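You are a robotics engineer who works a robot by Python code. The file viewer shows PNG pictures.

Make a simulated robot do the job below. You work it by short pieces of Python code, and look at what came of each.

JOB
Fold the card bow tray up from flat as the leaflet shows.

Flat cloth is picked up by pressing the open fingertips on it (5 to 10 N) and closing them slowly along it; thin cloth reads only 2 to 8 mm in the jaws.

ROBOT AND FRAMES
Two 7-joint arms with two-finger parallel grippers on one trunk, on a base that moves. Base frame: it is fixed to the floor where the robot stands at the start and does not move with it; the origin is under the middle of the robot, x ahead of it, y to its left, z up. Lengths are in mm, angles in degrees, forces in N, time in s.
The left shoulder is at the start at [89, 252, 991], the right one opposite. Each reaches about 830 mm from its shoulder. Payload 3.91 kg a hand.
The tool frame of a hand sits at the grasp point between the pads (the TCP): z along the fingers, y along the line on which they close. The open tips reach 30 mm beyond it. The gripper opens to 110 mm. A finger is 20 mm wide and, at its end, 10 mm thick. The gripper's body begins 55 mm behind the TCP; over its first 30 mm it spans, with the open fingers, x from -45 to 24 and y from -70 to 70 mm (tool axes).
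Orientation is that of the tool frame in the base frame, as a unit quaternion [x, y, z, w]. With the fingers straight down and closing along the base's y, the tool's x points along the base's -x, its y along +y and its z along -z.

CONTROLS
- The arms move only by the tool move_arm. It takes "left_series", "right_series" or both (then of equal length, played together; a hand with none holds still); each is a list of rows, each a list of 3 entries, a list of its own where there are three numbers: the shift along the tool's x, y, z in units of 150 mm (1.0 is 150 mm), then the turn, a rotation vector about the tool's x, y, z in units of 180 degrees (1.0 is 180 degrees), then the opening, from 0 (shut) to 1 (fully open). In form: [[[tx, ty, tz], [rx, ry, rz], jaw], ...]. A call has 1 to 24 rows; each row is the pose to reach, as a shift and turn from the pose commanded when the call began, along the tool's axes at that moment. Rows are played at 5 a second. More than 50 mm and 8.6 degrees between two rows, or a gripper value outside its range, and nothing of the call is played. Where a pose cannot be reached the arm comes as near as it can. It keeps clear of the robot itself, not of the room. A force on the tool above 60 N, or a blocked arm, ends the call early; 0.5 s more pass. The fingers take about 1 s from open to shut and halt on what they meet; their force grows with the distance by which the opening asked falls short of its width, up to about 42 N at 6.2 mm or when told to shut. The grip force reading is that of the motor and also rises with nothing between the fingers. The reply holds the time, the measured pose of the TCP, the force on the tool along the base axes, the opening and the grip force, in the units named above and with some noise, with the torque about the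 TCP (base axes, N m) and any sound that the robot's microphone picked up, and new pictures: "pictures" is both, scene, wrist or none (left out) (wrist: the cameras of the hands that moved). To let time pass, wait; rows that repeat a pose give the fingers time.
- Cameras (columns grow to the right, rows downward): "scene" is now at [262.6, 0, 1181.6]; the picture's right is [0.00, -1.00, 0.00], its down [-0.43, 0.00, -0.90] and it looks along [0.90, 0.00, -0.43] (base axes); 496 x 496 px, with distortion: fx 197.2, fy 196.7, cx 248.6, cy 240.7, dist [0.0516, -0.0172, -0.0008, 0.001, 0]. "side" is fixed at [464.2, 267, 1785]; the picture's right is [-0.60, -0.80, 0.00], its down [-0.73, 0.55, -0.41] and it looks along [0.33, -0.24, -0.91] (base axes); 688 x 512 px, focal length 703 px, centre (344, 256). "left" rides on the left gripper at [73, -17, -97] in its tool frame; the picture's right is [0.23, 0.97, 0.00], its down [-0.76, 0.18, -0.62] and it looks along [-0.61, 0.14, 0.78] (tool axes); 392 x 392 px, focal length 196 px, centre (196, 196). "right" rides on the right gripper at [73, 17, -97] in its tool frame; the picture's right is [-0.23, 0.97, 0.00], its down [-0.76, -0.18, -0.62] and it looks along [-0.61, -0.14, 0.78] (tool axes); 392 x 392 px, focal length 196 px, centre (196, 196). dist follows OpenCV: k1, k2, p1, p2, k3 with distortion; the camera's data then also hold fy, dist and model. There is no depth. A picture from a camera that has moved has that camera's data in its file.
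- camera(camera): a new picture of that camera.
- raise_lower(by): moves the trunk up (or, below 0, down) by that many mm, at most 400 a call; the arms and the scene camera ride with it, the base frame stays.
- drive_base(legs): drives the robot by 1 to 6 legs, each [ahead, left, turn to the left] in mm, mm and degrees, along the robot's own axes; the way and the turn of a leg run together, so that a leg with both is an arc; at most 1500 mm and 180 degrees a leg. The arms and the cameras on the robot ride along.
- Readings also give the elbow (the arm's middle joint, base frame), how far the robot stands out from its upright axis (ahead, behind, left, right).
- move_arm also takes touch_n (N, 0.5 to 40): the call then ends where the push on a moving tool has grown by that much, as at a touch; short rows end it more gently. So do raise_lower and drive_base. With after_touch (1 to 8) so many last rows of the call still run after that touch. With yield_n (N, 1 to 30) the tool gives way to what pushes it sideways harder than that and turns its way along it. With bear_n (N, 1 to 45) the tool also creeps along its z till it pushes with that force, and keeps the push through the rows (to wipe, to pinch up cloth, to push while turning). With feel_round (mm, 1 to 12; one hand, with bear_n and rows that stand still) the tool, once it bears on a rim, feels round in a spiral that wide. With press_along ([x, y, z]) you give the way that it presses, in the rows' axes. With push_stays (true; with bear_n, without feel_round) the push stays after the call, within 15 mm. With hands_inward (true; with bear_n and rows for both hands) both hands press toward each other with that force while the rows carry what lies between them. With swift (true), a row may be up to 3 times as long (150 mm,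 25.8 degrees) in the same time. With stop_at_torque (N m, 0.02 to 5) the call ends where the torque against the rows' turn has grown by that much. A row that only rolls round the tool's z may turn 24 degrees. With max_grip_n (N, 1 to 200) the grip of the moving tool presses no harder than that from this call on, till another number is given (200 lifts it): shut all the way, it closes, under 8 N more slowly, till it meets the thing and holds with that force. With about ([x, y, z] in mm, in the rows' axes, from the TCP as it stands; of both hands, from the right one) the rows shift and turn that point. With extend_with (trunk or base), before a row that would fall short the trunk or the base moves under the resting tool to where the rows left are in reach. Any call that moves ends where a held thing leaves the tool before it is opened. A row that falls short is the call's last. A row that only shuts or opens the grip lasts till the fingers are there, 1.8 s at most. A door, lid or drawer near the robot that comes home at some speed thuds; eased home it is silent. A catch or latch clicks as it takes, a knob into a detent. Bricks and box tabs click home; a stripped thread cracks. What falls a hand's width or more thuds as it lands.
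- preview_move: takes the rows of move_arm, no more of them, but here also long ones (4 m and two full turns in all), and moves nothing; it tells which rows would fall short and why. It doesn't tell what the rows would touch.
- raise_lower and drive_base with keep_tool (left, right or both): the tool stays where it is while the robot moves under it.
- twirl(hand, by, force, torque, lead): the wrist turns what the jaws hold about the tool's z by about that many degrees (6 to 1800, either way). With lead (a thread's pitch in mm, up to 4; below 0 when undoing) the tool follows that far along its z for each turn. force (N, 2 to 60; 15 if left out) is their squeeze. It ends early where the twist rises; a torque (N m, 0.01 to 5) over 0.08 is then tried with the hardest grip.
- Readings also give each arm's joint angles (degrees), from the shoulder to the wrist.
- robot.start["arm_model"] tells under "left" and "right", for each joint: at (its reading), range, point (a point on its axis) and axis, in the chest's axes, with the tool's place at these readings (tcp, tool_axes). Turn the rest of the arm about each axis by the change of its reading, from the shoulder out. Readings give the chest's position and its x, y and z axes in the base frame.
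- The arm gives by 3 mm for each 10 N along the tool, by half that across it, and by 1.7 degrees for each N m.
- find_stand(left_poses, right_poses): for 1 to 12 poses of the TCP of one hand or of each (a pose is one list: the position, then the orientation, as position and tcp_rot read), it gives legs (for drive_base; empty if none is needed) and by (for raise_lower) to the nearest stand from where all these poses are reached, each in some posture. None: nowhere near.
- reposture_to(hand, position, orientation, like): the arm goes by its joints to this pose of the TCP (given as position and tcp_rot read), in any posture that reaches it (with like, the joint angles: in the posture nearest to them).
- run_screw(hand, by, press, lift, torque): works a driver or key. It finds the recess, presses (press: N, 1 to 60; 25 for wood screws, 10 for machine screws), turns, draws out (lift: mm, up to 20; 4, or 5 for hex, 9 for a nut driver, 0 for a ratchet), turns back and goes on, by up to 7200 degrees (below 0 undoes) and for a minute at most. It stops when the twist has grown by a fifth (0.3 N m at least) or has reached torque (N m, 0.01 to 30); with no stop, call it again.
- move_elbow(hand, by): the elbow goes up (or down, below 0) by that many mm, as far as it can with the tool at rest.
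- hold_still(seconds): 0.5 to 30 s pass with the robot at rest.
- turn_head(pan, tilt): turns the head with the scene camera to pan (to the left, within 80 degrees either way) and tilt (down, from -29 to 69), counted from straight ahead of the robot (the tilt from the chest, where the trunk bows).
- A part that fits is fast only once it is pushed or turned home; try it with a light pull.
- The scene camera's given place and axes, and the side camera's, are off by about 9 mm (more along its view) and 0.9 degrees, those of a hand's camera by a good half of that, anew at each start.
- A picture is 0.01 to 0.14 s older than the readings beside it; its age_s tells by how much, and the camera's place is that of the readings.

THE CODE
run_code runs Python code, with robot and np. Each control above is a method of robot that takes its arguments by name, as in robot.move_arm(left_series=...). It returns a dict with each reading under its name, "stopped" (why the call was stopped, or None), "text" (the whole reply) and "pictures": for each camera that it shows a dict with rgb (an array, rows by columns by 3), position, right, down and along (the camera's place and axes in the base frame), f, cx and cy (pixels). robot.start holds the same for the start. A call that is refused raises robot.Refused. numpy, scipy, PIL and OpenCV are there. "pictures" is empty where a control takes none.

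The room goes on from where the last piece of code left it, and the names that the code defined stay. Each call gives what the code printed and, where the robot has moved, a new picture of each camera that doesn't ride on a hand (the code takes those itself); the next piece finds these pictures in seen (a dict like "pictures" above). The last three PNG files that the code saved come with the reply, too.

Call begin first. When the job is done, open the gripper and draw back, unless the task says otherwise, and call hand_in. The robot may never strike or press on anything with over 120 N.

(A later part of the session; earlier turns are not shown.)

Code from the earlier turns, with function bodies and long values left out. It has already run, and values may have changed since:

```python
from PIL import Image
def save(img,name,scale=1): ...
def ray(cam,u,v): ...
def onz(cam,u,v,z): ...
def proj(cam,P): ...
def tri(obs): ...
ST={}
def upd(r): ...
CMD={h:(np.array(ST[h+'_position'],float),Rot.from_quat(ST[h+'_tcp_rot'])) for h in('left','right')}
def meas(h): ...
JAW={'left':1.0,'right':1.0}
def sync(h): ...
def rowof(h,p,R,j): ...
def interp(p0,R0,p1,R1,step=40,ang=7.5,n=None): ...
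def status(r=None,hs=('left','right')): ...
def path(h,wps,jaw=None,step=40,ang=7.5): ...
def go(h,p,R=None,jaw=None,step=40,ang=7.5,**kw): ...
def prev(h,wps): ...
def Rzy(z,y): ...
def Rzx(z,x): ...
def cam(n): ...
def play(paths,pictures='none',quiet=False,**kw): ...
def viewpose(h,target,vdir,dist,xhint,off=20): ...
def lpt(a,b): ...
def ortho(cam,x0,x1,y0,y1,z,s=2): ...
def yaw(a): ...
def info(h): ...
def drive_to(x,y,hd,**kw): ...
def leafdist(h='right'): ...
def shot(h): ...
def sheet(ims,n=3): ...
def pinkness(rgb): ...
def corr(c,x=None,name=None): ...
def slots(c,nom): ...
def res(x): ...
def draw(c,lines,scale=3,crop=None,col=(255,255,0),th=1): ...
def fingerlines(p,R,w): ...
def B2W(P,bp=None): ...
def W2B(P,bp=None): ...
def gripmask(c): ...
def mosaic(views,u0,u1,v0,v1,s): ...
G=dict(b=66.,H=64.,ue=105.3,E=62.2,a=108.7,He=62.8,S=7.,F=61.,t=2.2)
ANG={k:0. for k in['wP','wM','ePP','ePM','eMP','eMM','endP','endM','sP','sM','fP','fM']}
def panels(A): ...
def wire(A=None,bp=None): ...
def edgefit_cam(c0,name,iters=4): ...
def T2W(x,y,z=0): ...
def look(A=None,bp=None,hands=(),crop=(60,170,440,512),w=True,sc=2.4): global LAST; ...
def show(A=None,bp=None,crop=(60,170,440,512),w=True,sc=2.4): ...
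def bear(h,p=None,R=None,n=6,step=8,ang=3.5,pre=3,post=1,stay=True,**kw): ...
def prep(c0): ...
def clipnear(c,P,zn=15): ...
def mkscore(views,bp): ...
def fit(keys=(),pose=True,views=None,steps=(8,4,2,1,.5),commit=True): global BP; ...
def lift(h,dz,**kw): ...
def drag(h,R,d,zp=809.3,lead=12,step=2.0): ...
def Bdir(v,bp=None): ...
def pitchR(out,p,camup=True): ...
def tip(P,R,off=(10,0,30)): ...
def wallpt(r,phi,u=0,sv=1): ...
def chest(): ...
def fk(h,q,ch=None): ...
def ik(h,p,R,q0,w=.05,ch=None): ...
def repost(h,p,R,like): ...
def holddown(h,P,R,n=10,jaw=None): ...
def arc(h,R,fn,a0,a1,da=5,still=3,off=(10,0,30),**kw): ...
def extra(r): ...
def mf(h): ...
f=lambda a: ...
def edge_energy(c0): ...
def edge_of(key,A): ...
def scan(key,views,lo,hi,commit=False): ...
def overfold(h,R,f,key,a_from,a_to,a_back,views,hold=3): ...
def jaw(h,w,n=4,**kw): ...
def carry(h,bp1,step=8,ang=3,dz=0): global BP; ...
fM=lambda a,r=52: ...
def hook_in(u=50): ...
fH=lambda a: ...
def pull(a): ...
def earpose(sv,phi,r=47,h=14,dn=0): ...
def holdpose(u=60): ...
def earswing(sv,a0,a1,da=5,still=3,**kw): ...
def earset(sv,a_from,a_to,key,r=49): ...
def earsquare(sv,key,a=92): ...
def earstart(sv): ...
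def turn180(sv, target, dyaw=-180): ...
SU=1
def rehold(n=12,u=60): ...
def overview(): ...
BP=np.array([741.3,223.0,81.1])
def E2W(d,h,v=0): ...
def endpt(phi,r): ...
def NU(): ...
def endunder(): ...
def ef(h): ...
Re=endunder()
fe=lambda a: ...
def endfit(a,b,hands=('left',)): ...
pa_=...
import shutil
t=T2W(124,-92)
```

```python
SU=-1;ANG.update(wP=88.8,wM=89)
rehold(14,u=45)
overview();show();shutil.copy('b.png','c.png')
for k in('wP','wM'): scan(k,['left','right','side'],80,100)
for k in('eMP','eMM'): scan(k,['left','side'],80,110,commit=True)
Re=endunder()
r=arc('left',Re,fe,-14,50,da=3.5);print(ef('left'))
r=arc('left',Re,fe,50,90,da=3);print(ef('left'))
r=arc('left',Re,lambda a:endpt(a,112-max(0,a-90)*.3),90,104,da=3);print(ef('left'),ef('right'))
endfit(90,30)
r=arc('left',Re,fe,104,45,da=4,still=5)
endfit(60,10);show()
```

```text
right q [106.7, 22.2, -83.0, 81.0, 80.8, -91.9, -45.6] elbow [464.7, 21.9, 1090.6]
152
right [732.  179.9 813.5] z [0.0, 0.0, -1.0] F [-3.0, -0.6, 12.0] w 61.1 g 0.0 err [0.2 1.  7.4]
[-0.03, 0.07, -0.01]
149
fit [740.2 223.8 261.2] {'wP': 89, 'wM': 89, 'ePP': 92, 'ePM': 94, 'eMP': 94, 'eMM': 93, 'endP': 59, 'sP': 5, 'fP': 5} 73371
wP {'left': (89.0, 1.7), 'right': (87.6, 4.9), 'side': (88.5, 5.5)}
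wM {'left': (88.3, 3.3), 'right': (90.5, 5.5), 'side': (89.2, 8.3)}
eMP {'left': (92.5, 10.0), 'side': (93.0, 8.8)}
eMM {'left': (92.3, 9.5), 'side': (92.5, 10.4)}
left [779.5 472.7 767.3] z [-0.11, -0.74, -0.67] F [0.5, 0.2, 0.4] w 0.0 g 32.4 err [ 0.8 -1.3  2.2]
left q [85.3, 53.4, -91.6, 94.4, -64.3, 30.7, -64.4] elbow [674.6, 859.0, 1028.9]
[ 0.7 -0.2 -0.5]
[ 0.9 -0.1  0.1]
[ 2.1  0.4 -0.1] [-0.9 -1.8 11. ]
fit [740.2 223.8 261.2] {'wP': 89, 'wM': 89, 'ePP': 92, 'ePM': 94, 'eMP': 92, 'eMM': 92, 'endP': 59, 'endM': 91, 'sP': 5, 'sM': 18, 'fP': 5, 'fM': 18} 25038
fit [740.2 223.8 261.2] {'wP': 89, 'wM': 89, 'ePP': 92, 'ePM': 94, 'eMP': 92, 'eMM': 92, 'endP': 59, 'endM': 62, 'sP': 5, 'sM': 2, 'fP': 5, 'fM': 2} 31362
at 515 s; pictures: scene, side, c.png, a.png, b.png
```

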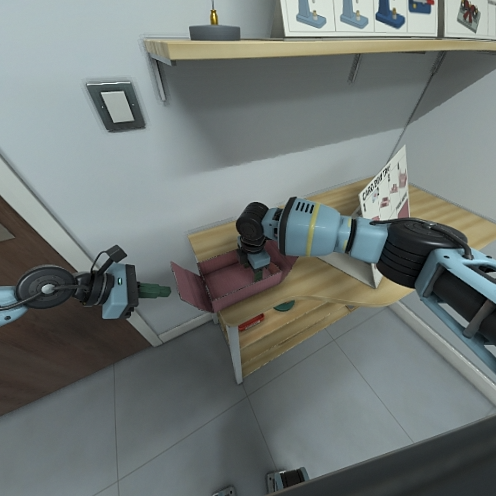

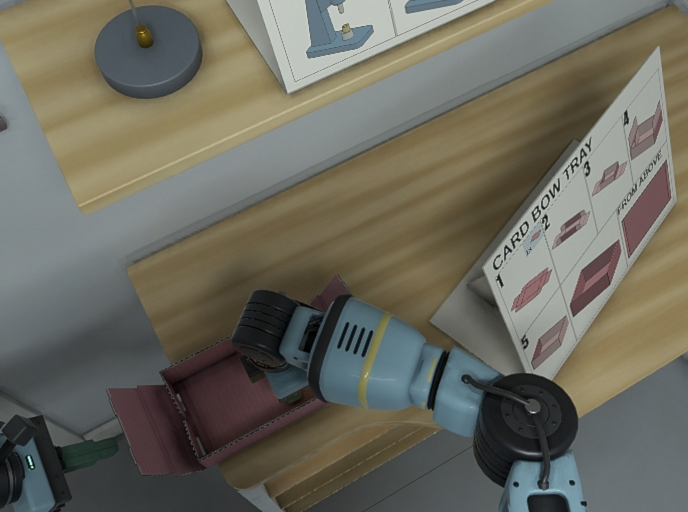

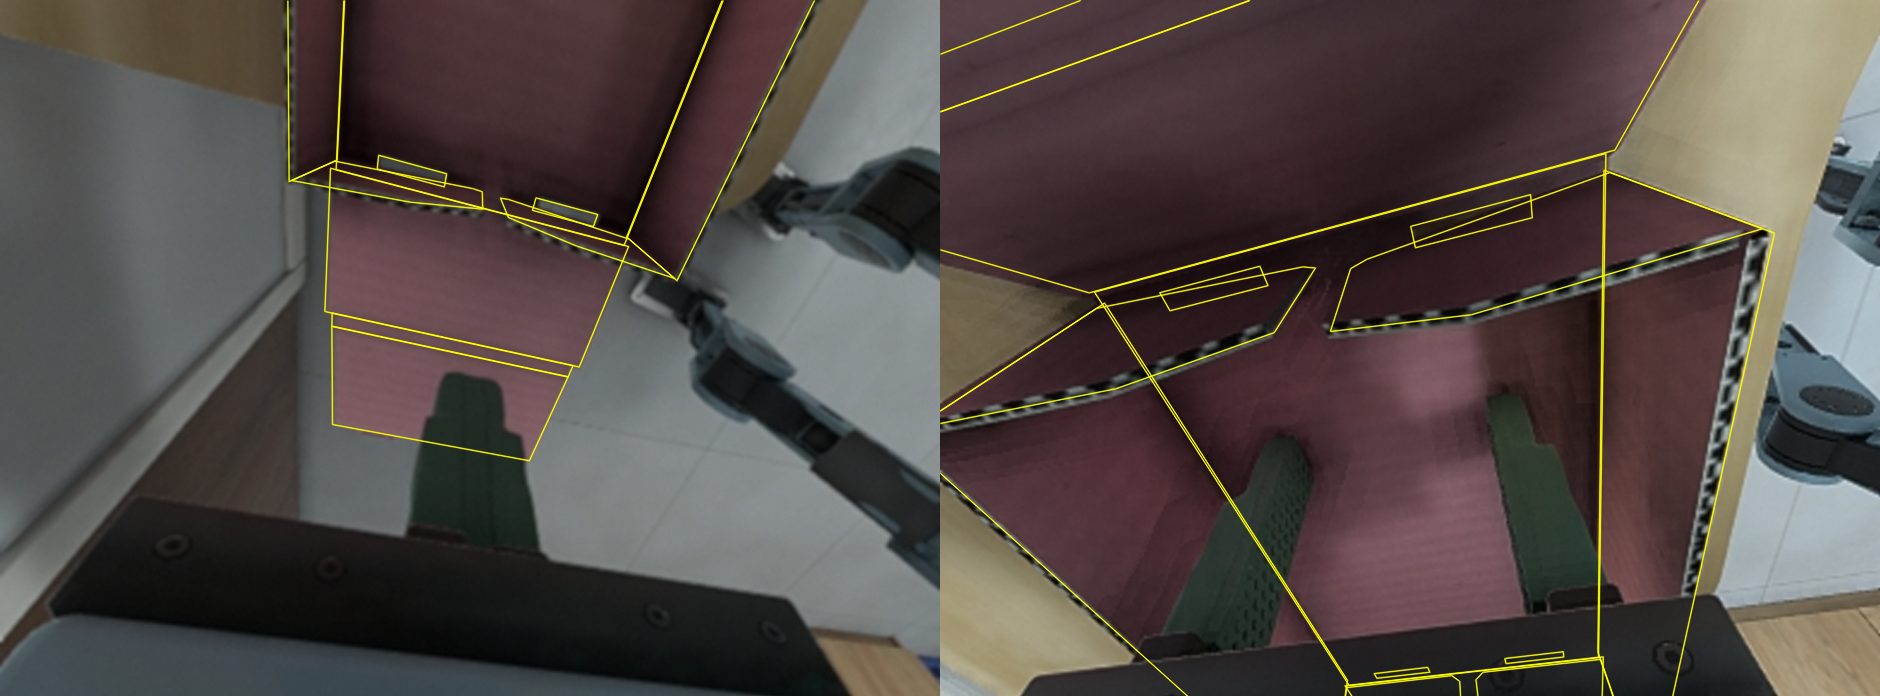

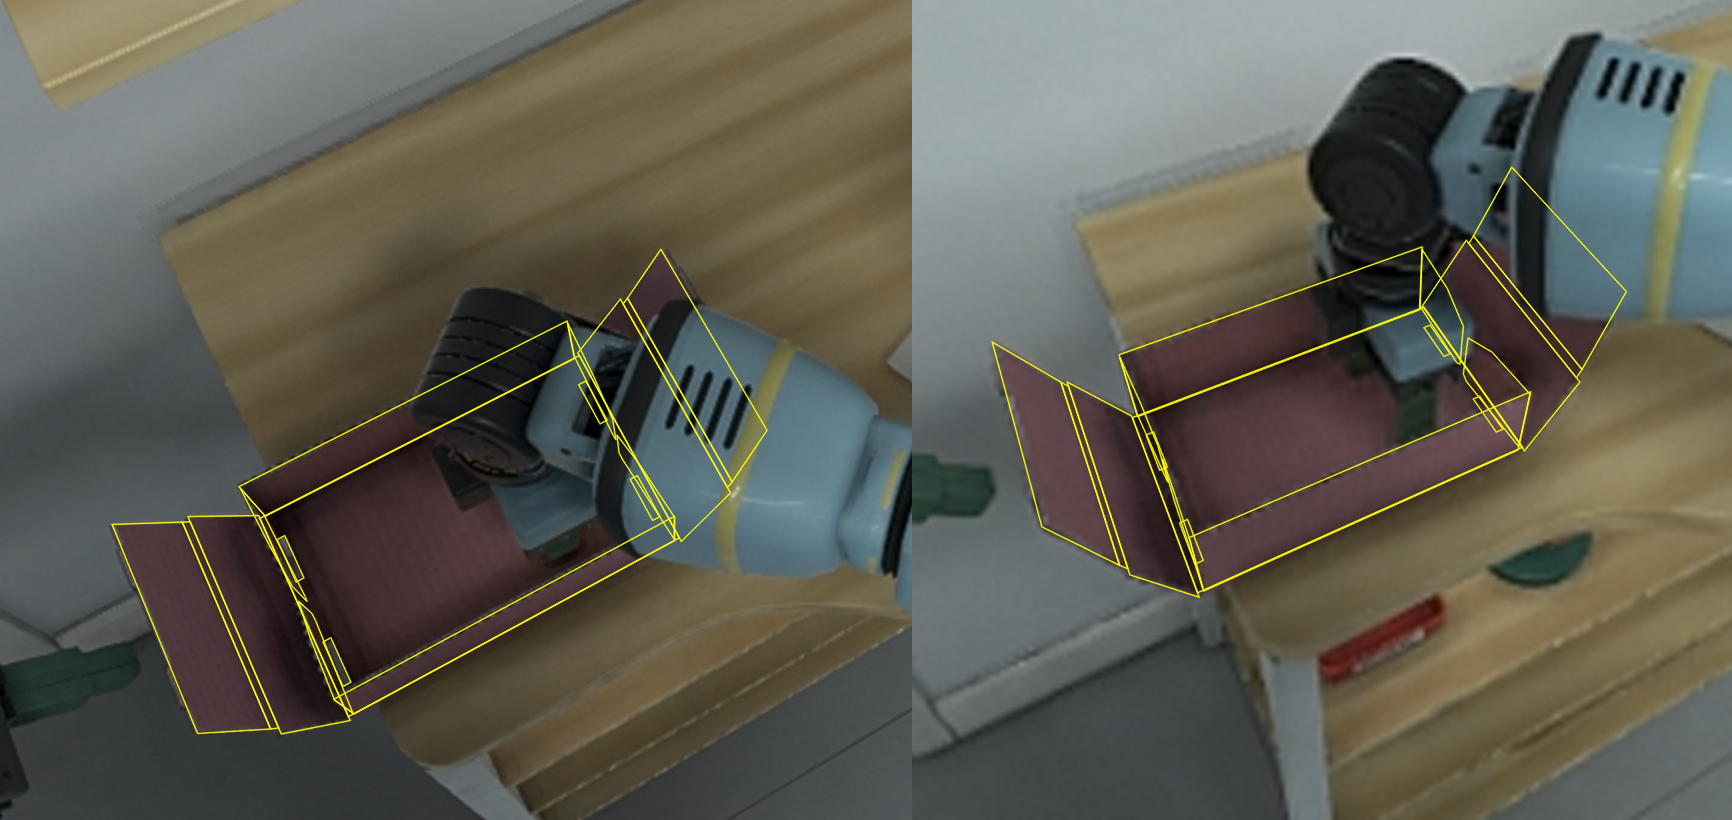

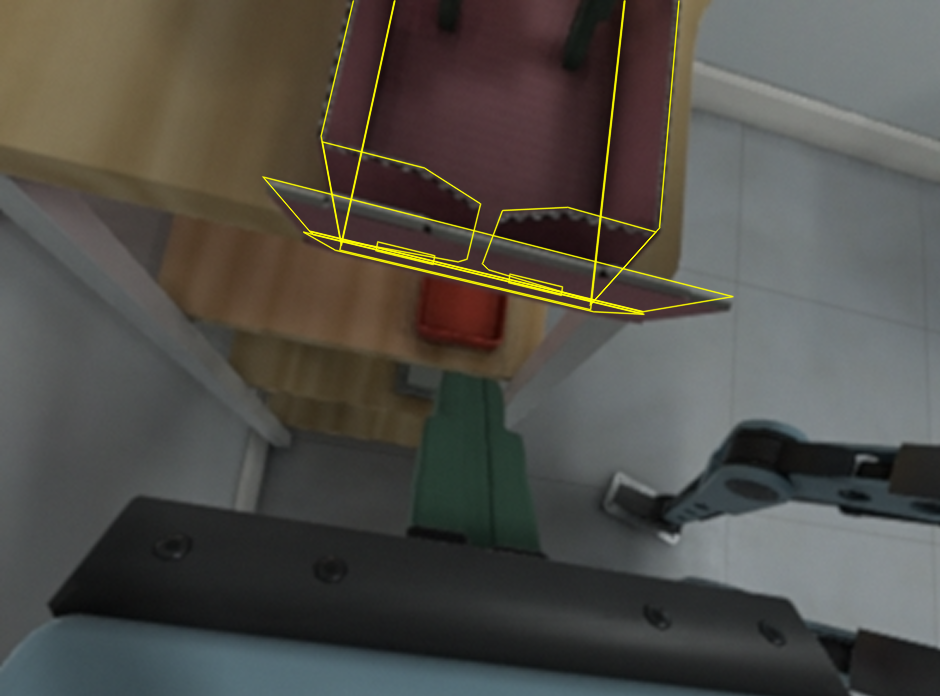

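```python
def cs(a): a=np.radians(a);return np.array([np.cos(a),np.sin(a)])
def chain(g,al=None):
    al=np.interp(g,[40,66,122],[40,62,90.5]) if al is None else al
    T1=62.8*cs(al);T2=T1+7*cs((al+g)/2);return al,T1,T2
def rollstate(g):
    al,T1,T2=chain(g)
    tau=np.interp(g,[70,140,172,215,245],[42,26,24,8,0]);o=cs(-tau)
    if g<=180-tau: Ci=T2+50*cs(g)+1.1*cs(g-90)+10*o
    else: Ci=T2+np.interp(g,[156,190,230,262],[40,42,46,52])*cs(g)+1.1*cs(g-90)
    if g<172: w=61.
    else:
        w=(np.interp(g,[172,186],[8,1.6])-Ci[0])/o[0]
        w=min(61.,61-3.2*np.floor((61-w)/3.2))
    return Ci,tau,w
def rollR(tau):
    e=Bdir([SU,0,0]);t=np.radians(tau)
    back=np.cross(e,[0,0,1])
    return Rzx(-e*np.sin(t)-np.array([0,0,np.cos(t)]),back)
DV=0
def rollpose(Ci,tau,w):
    o=cs(-tau);z=cs(-90-tau);T=Ci+o*w/2-30*z
    return E2W(T[0],T[1],DV),rollR(tau),w/110
import PIL.ImageDraw as IDr
gs=[50,70,100,130,155,170,180,190,205,220,235,250,262,269]
ims=[]
for g in gs:
    im=Image.new('RGB',(260,260),'white');D=IDr.Draw(im);f2=lambda p:(130+p[0]*1.1,240-p[1]*1.1)
    al,T1,T2=chain(g);Ci,tau,w=rollstate(g);o=cs(-tau);z=cs(-90-tau)
    D.line([f2(p) for p in[(-120,0),(0,0),T1,T2,T2+63.5*cs(g)]],fill='red',width=2);D.line([f2((-3.4,4)),f2((-3.4,61))],fill='orange')
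    for C,s in((Ci,-1),(Ci+w*o,1)):
        D.polygon([f2(C+s*a*o-b*z) for a,b in[(0,0),(10,0),(10,22),(16,24),(19,85),(0,85)]],outline='green')
    c=Ci+w/2*o;D.polygon([f2(c+a*o-b*z) for a,b in[(-72,85),(72,85),(72,160),(-72,160)]],outline='blue')
    D.line([f2((-108.7,85)),f2((-108.7,220))],fill='black')
    D.text((5,5),'g%d w%.1f tau%.0f Co %.1f,%.0f'%(g,w,tau,*(Ci+w*o)),fill='black');ims.append(np.array(im))
save(sheet(ims,5),'p.png',1.2)
print(rollR(20).as_matrix().round(2).tolist())
P0=rollpose(*rollstate(50))
prev('left',[(P0[0]+Bdir([SU*20,0,0]),P0[1])]+[rollpose(*rollstate(g))[:2] for g in gs])
```

```text
[[0.99, -0.14, -0.05], [-0.15, -0.93, -0.34], [0.0, 0.34, -0.94]]
every row is in reach
at 515 s; pictures: scene, side, p.png
```

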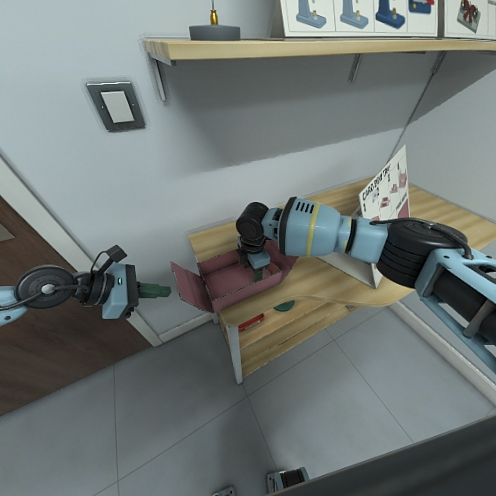

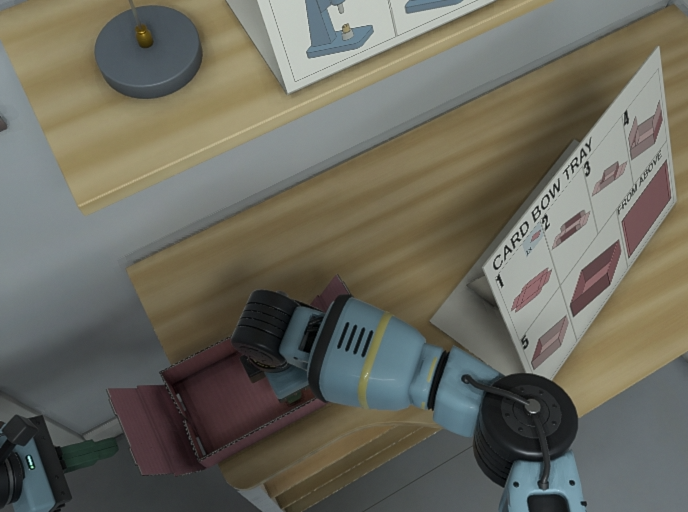

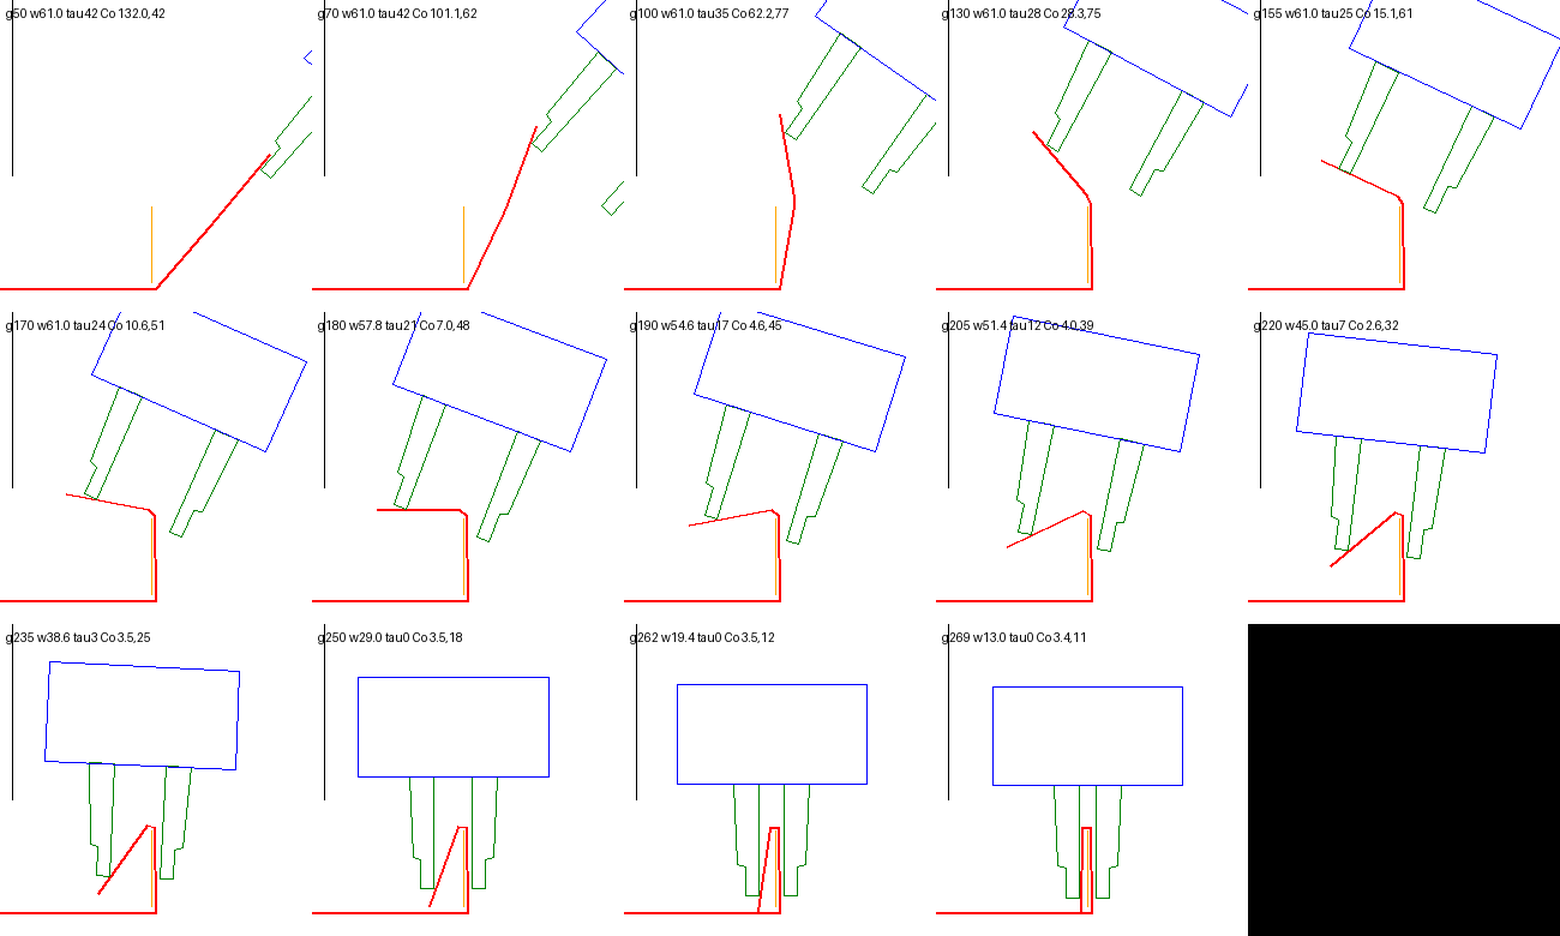

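```python
CO=1.2
def rollstate(g):
    al,T1,T2=chain(g)
    tau=np.interp(g,[70,140,172,212,240],[42,26,24,7,0]);o=cs(-tau)
    if g<=180-tau: Ci=T2+50*cs(g)+1.1*cs(g-90)+10*o
    else: Ci=T2+np.interp(g,[156,190,230,262],[40,42,46,52])*cs(g)+1.1*cs(g-90)
    if g<=168: return Ci,tau,61.
    co=np.interp(g,[168,184],[10.5,CO])
    w=(co-Ci[0])/o[0];wq=min(61.,61-3.2*np.round((61-w)/3.2))
    if g<232: Ci=Ci+cs(g)*((w-wq)*o[0]/cs(g)[0])
    else: Ci=Ci+[(w-wq)*o[0],0]
    return Ci,tau,wq
def roll(g0,g1,dg=4,still=3):
    n=max(1,int(np.ceil(abs(g1-g0)/dg)));pa=[];jprev=JAW['left']
    for g in np.linspace(g0,g1,n+1)[1:]:
        p,R,j=rollpose(*rollstate(g))
        if j<jprev-1e-6: pa.append((p,R,jprev))
        pa.append((p,R,j));jprev=j
    r=play({'left':pa+[pa[-1]]*still},quiet=True)
    e=Bdir(meas('left')[0]-CMD['left'][0],[0,0,-BP[2]])*[SU,1,1]
    print(g1,'F',ef('left'),'hold',ef('right'),'w',ST['left_width'],round(JAW['left']*110,1),'g',ST['left_gripper_force'],'err',e,r['stopped'])
    return r
def rollshow(g):
    n=NU();ANG.update({'end'+n:90.5,'s'+n:(g-90.5)/2,'f'+n:(g-90.5)/2})
    look(hands=['left']);show()
    save(draw(corr(LAST['left']),[],4,(50,20,370,280)),'c.png')
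P0=rollpose(*rollstate(50))
go('left',CMD['left'][0]+Bdir([SU*40,0,15]),quiet=True)
go('left',P0[0]+Bdir([SU*20,0,0]),P0[1],jaw=P0[2]);info('left')
go('left',P0[0],P0[1],quiet=True)
roll(50,120,dg=5);roll(120,150);roll(150,168)
rollshow(168)
```

```text
left [778.  478.5 866.2] z [-0.1, -0.67, -0.74] F [0.0, -0.5, -0.5] w 61.2 g 0.1 err [-1.4 -0.4 -0.1]
left q [111.8, 57.7, -108.5, 106.9, -68.7, 34.0, 44.8] elbow [689.4, 870.9, 1115.7]
120 F [1.3 0.9 0.1] hold [-0.8 -1.2 11. ] w 60.7 61.0 g 0.0 err [ 0.3 -3.1  0.5] None
150 F [ 1.9 -1.3  1.3] hold [-0.7 -0.6 10.3] w 60.7 61.0 g 0.1 err [-0.9  0.9  2.2] None
168 F [0.4 1.1 2.5] hold [-0.8 -0.8 10.8] w 61.1 61.0 g 0.2 err [-0.   0.4  2. ] None
at 527 s; pictures: scene, side, a.png, b.png, c.png
```

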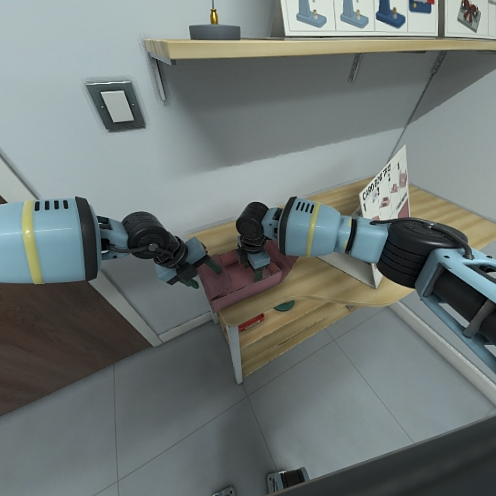

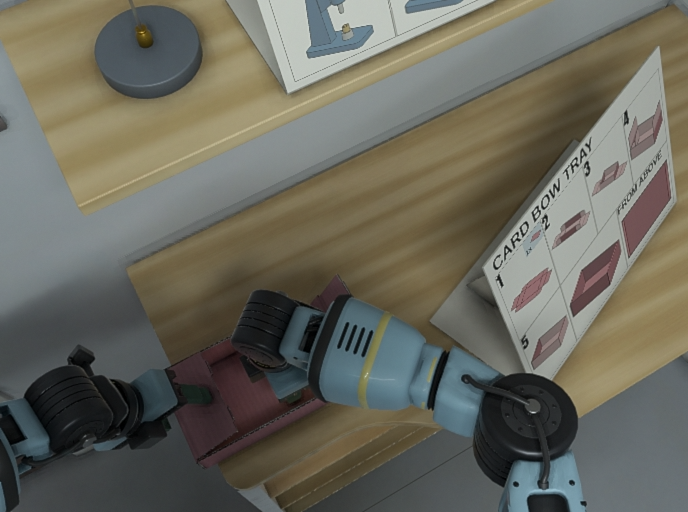

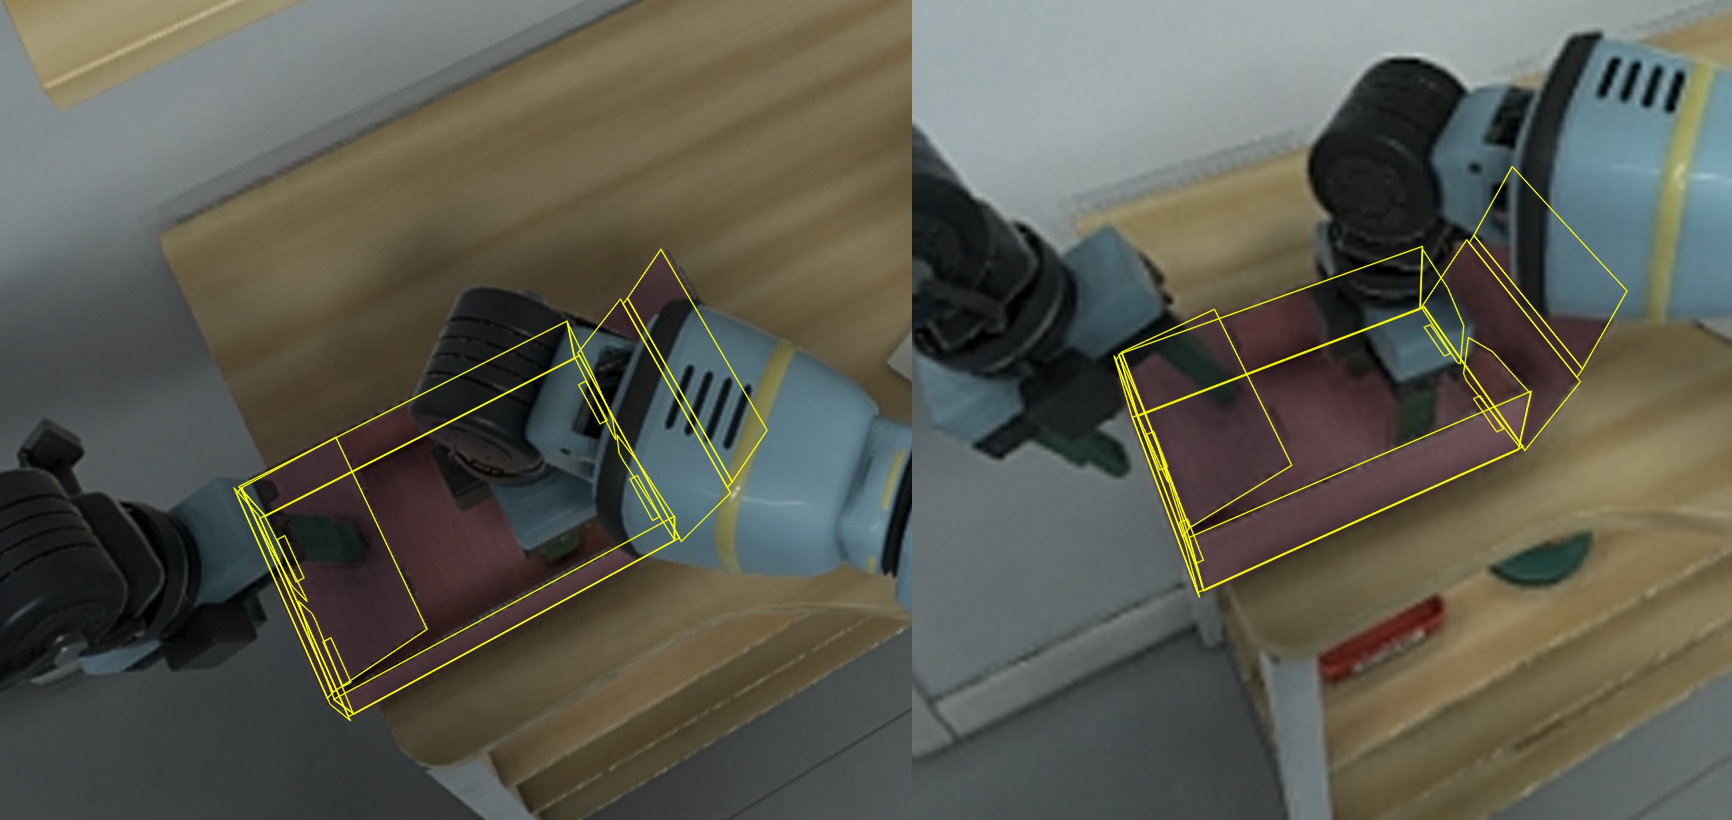

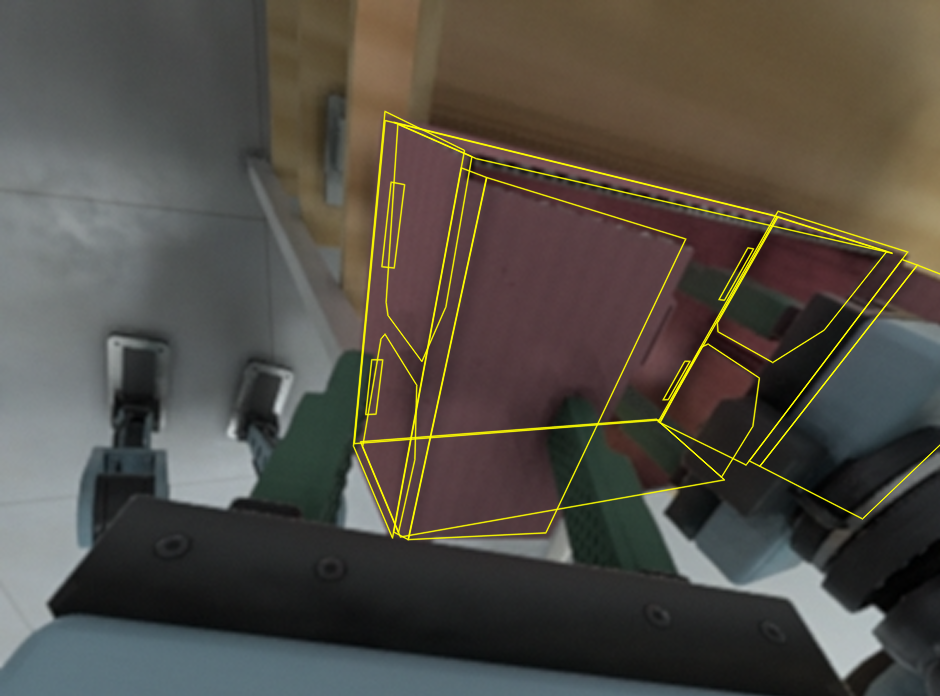

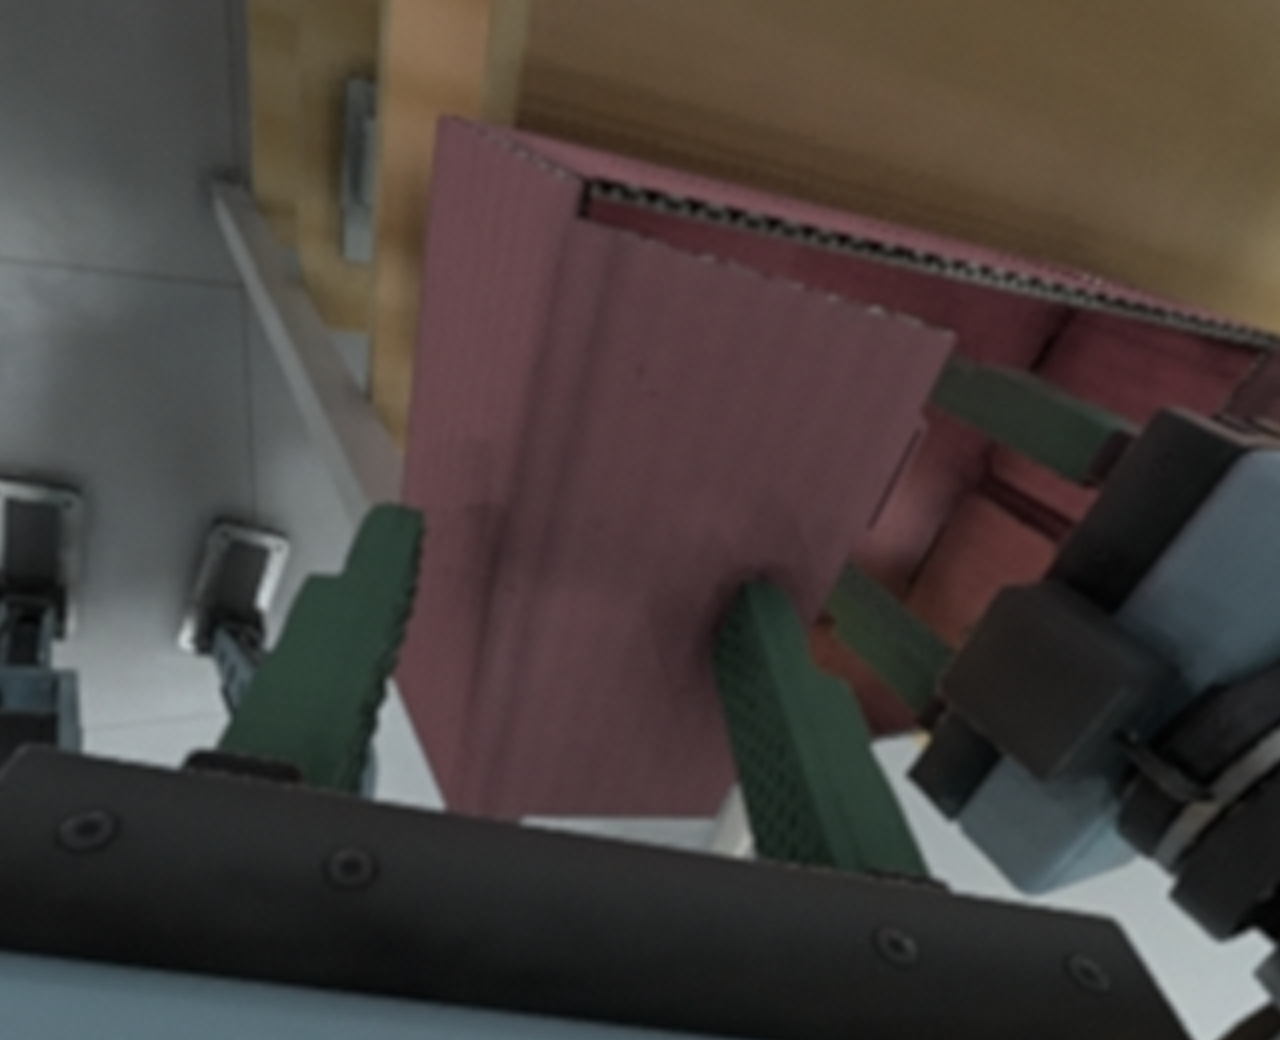

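```python
for a,b in((168,180),(180,192),(192,206),(206,220)):
    r=roll(a,b,dg=3)
    if r['stopped'] or r['short'] or np.linalg.norm(ef('left'))>12: break
rollshow(b)
```

```text
180 F [0.3 0.2 1.6] hold [-0.6 -0.6 10. ] w 54.5 54.6 g 0.1 err [-0.3  0.3  0.8] None
192 F [ 0.2 -0.7  1.6] hold [-0.9 -0.6 10.4] w 51.1 51.4 g 0.2 err [-0.3 -0.6  0.8] None
206 F [-0.3  0.   1.6] hold [-0.3 -0.8 10.6] w 48.3 48.2 g 0.0 err [ 0.5 -1.2  1.8] None
220 F [-0.7 -0.1  1.8] hold [-0.2 -0.4 10.6] w 45.6 45.0 g 0.0 err [ 0.2 -0.  -0.2] None
at 535 s; pictures: scene, side, a.png, b.png, c.png
```

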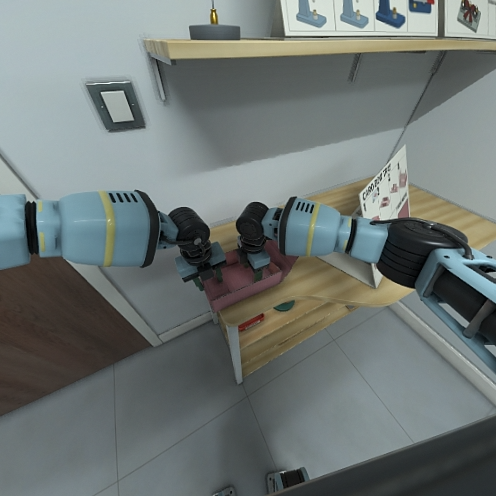

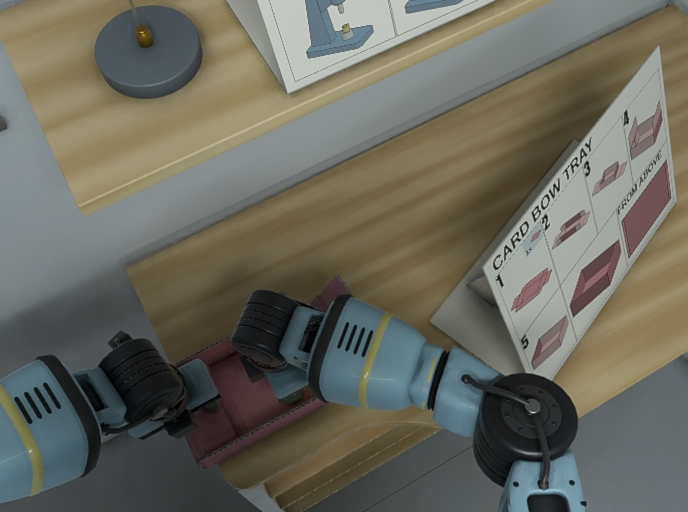

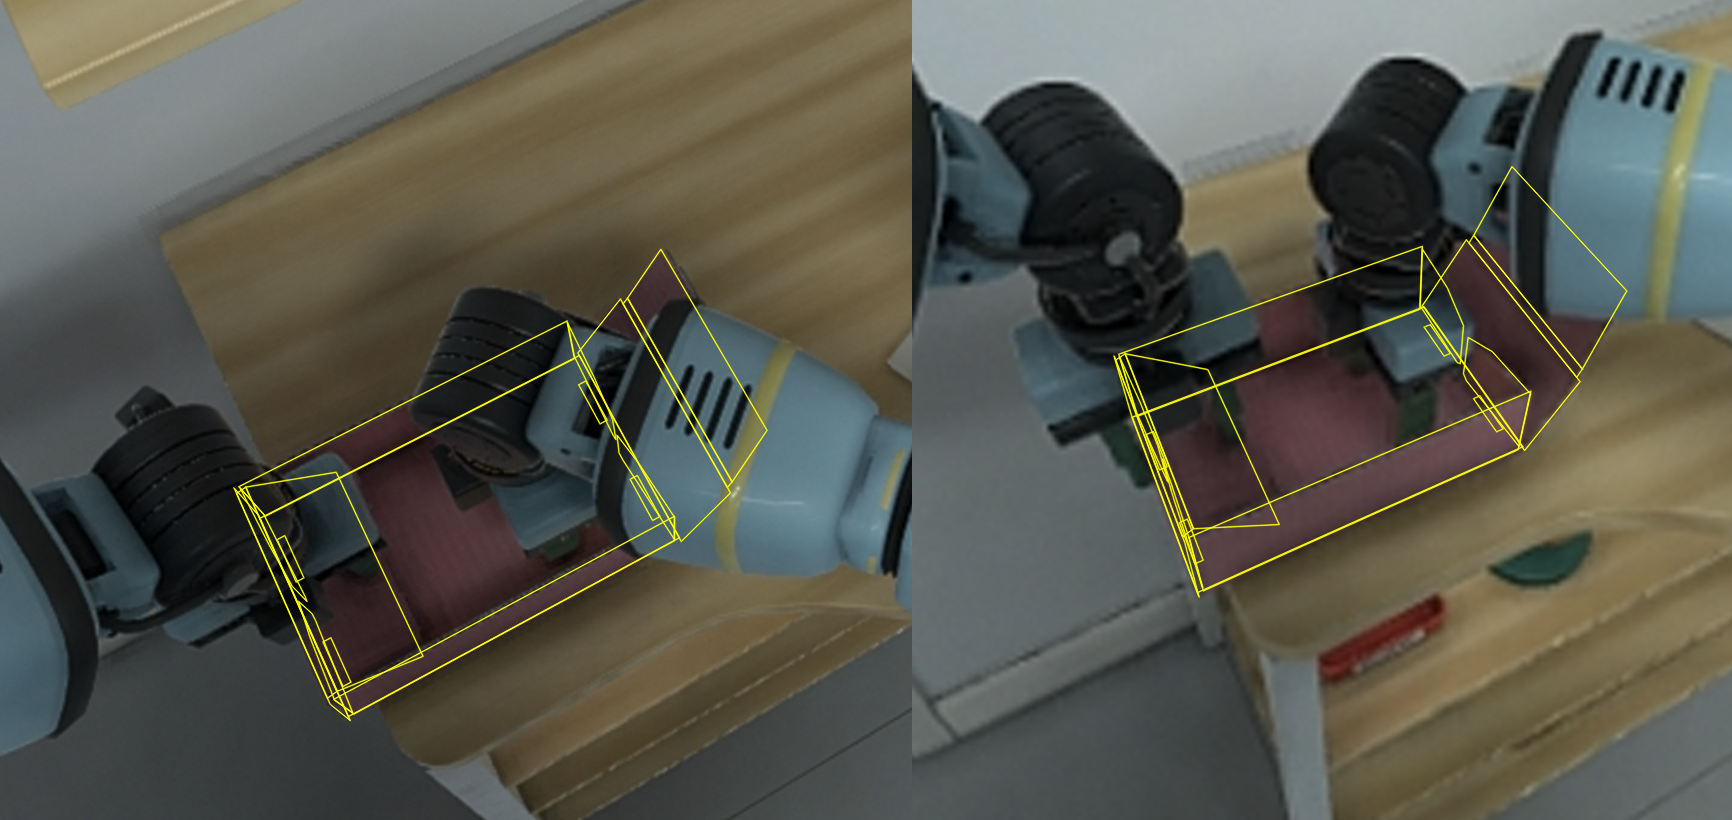

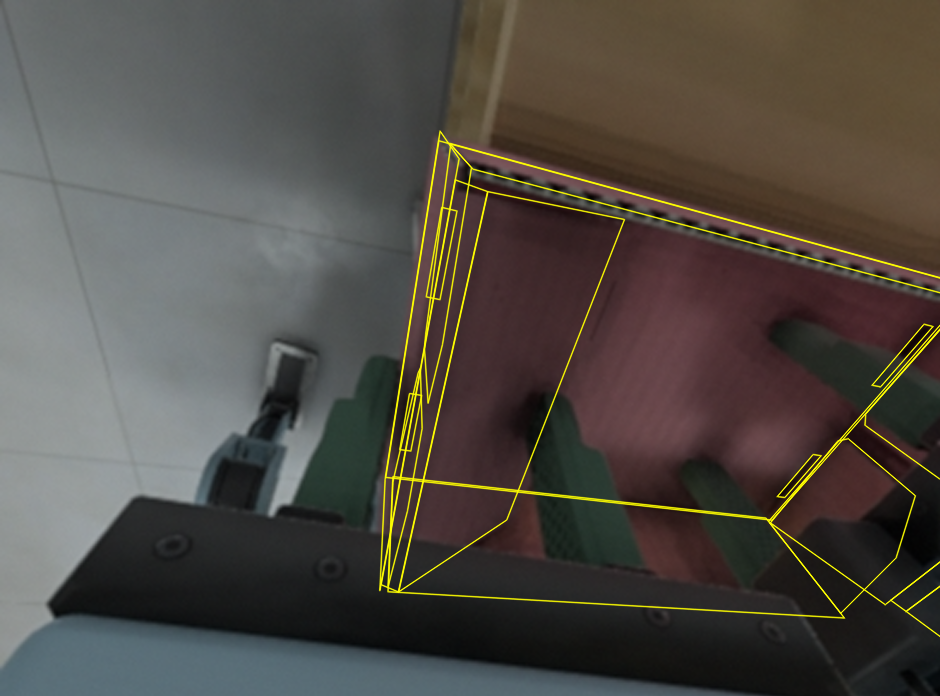

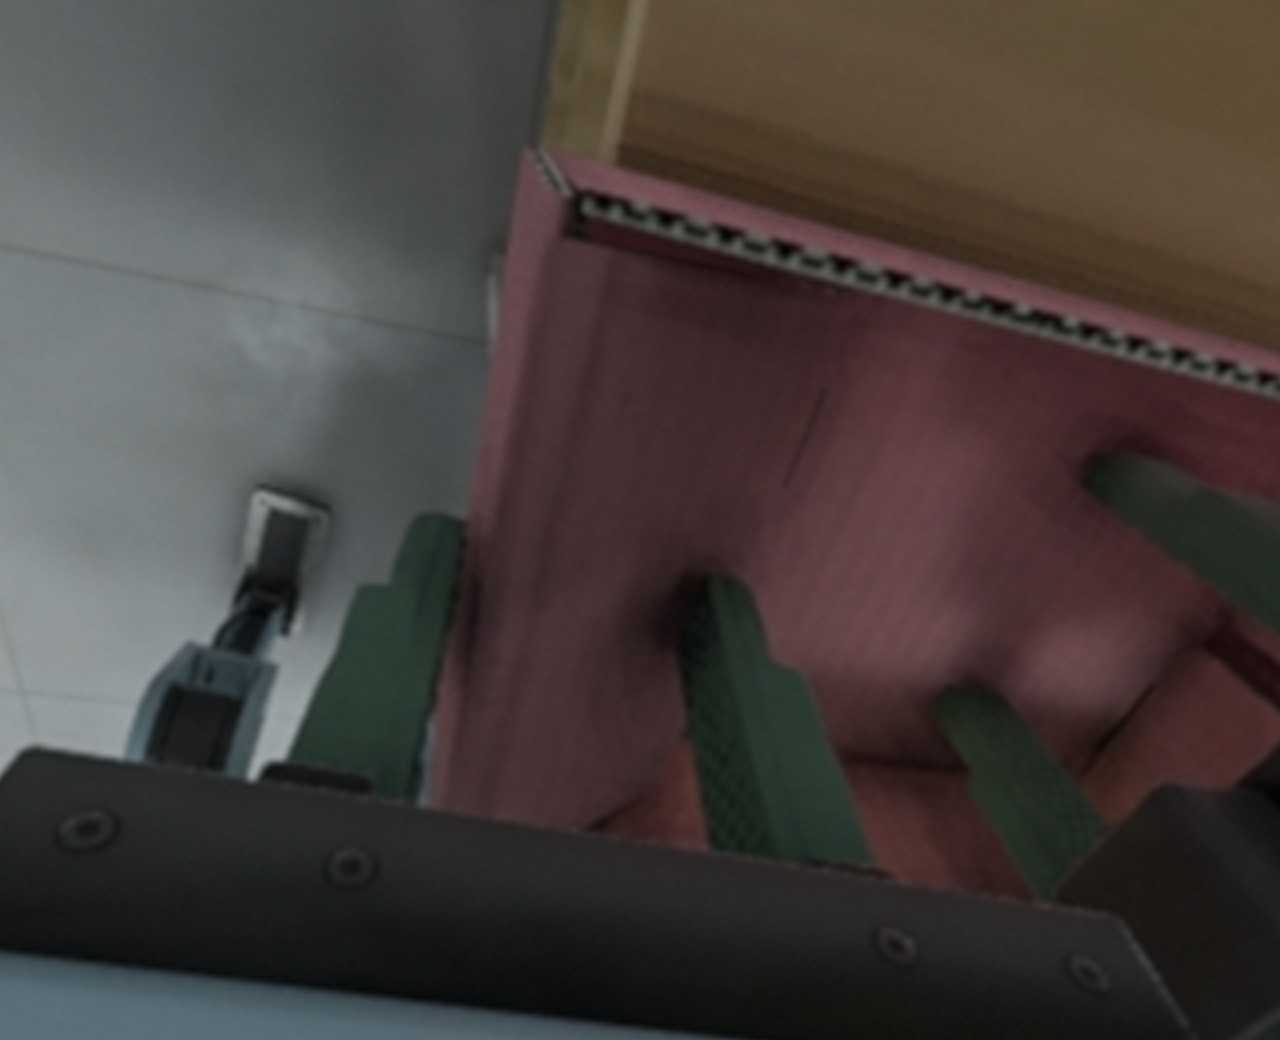

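```python
for a,b in((220,235),(235,248),(248,257)):
    r=roll(a,b,dg=3)
    if r['stopped'] or r['short'] or np.linalg.norm(ef('left'))>12: break
rollshow(b)
```

```text
235 F [ 1.5 -0.4  2.3] hold [-0.6 -0.3 10.6] w 34.1 35.4 g 3.3 err [-0.1  0.5  1.7] None
248 F [ 0.7 -0.2  1.9] hold [-0.7  0.  10.1] w 27.5 29.0 g 3.3 err [ 1.1 -0.9 -1.5] None
257 F [ 1.4 -2.5  8.1] hold [-0.8  1.2  9.9] w 24.0 22.6 g 13.3 err [-0.2  0.7  4. ] None
at 544 s; pictures: scene, side, a.png, b.png, c.png
```

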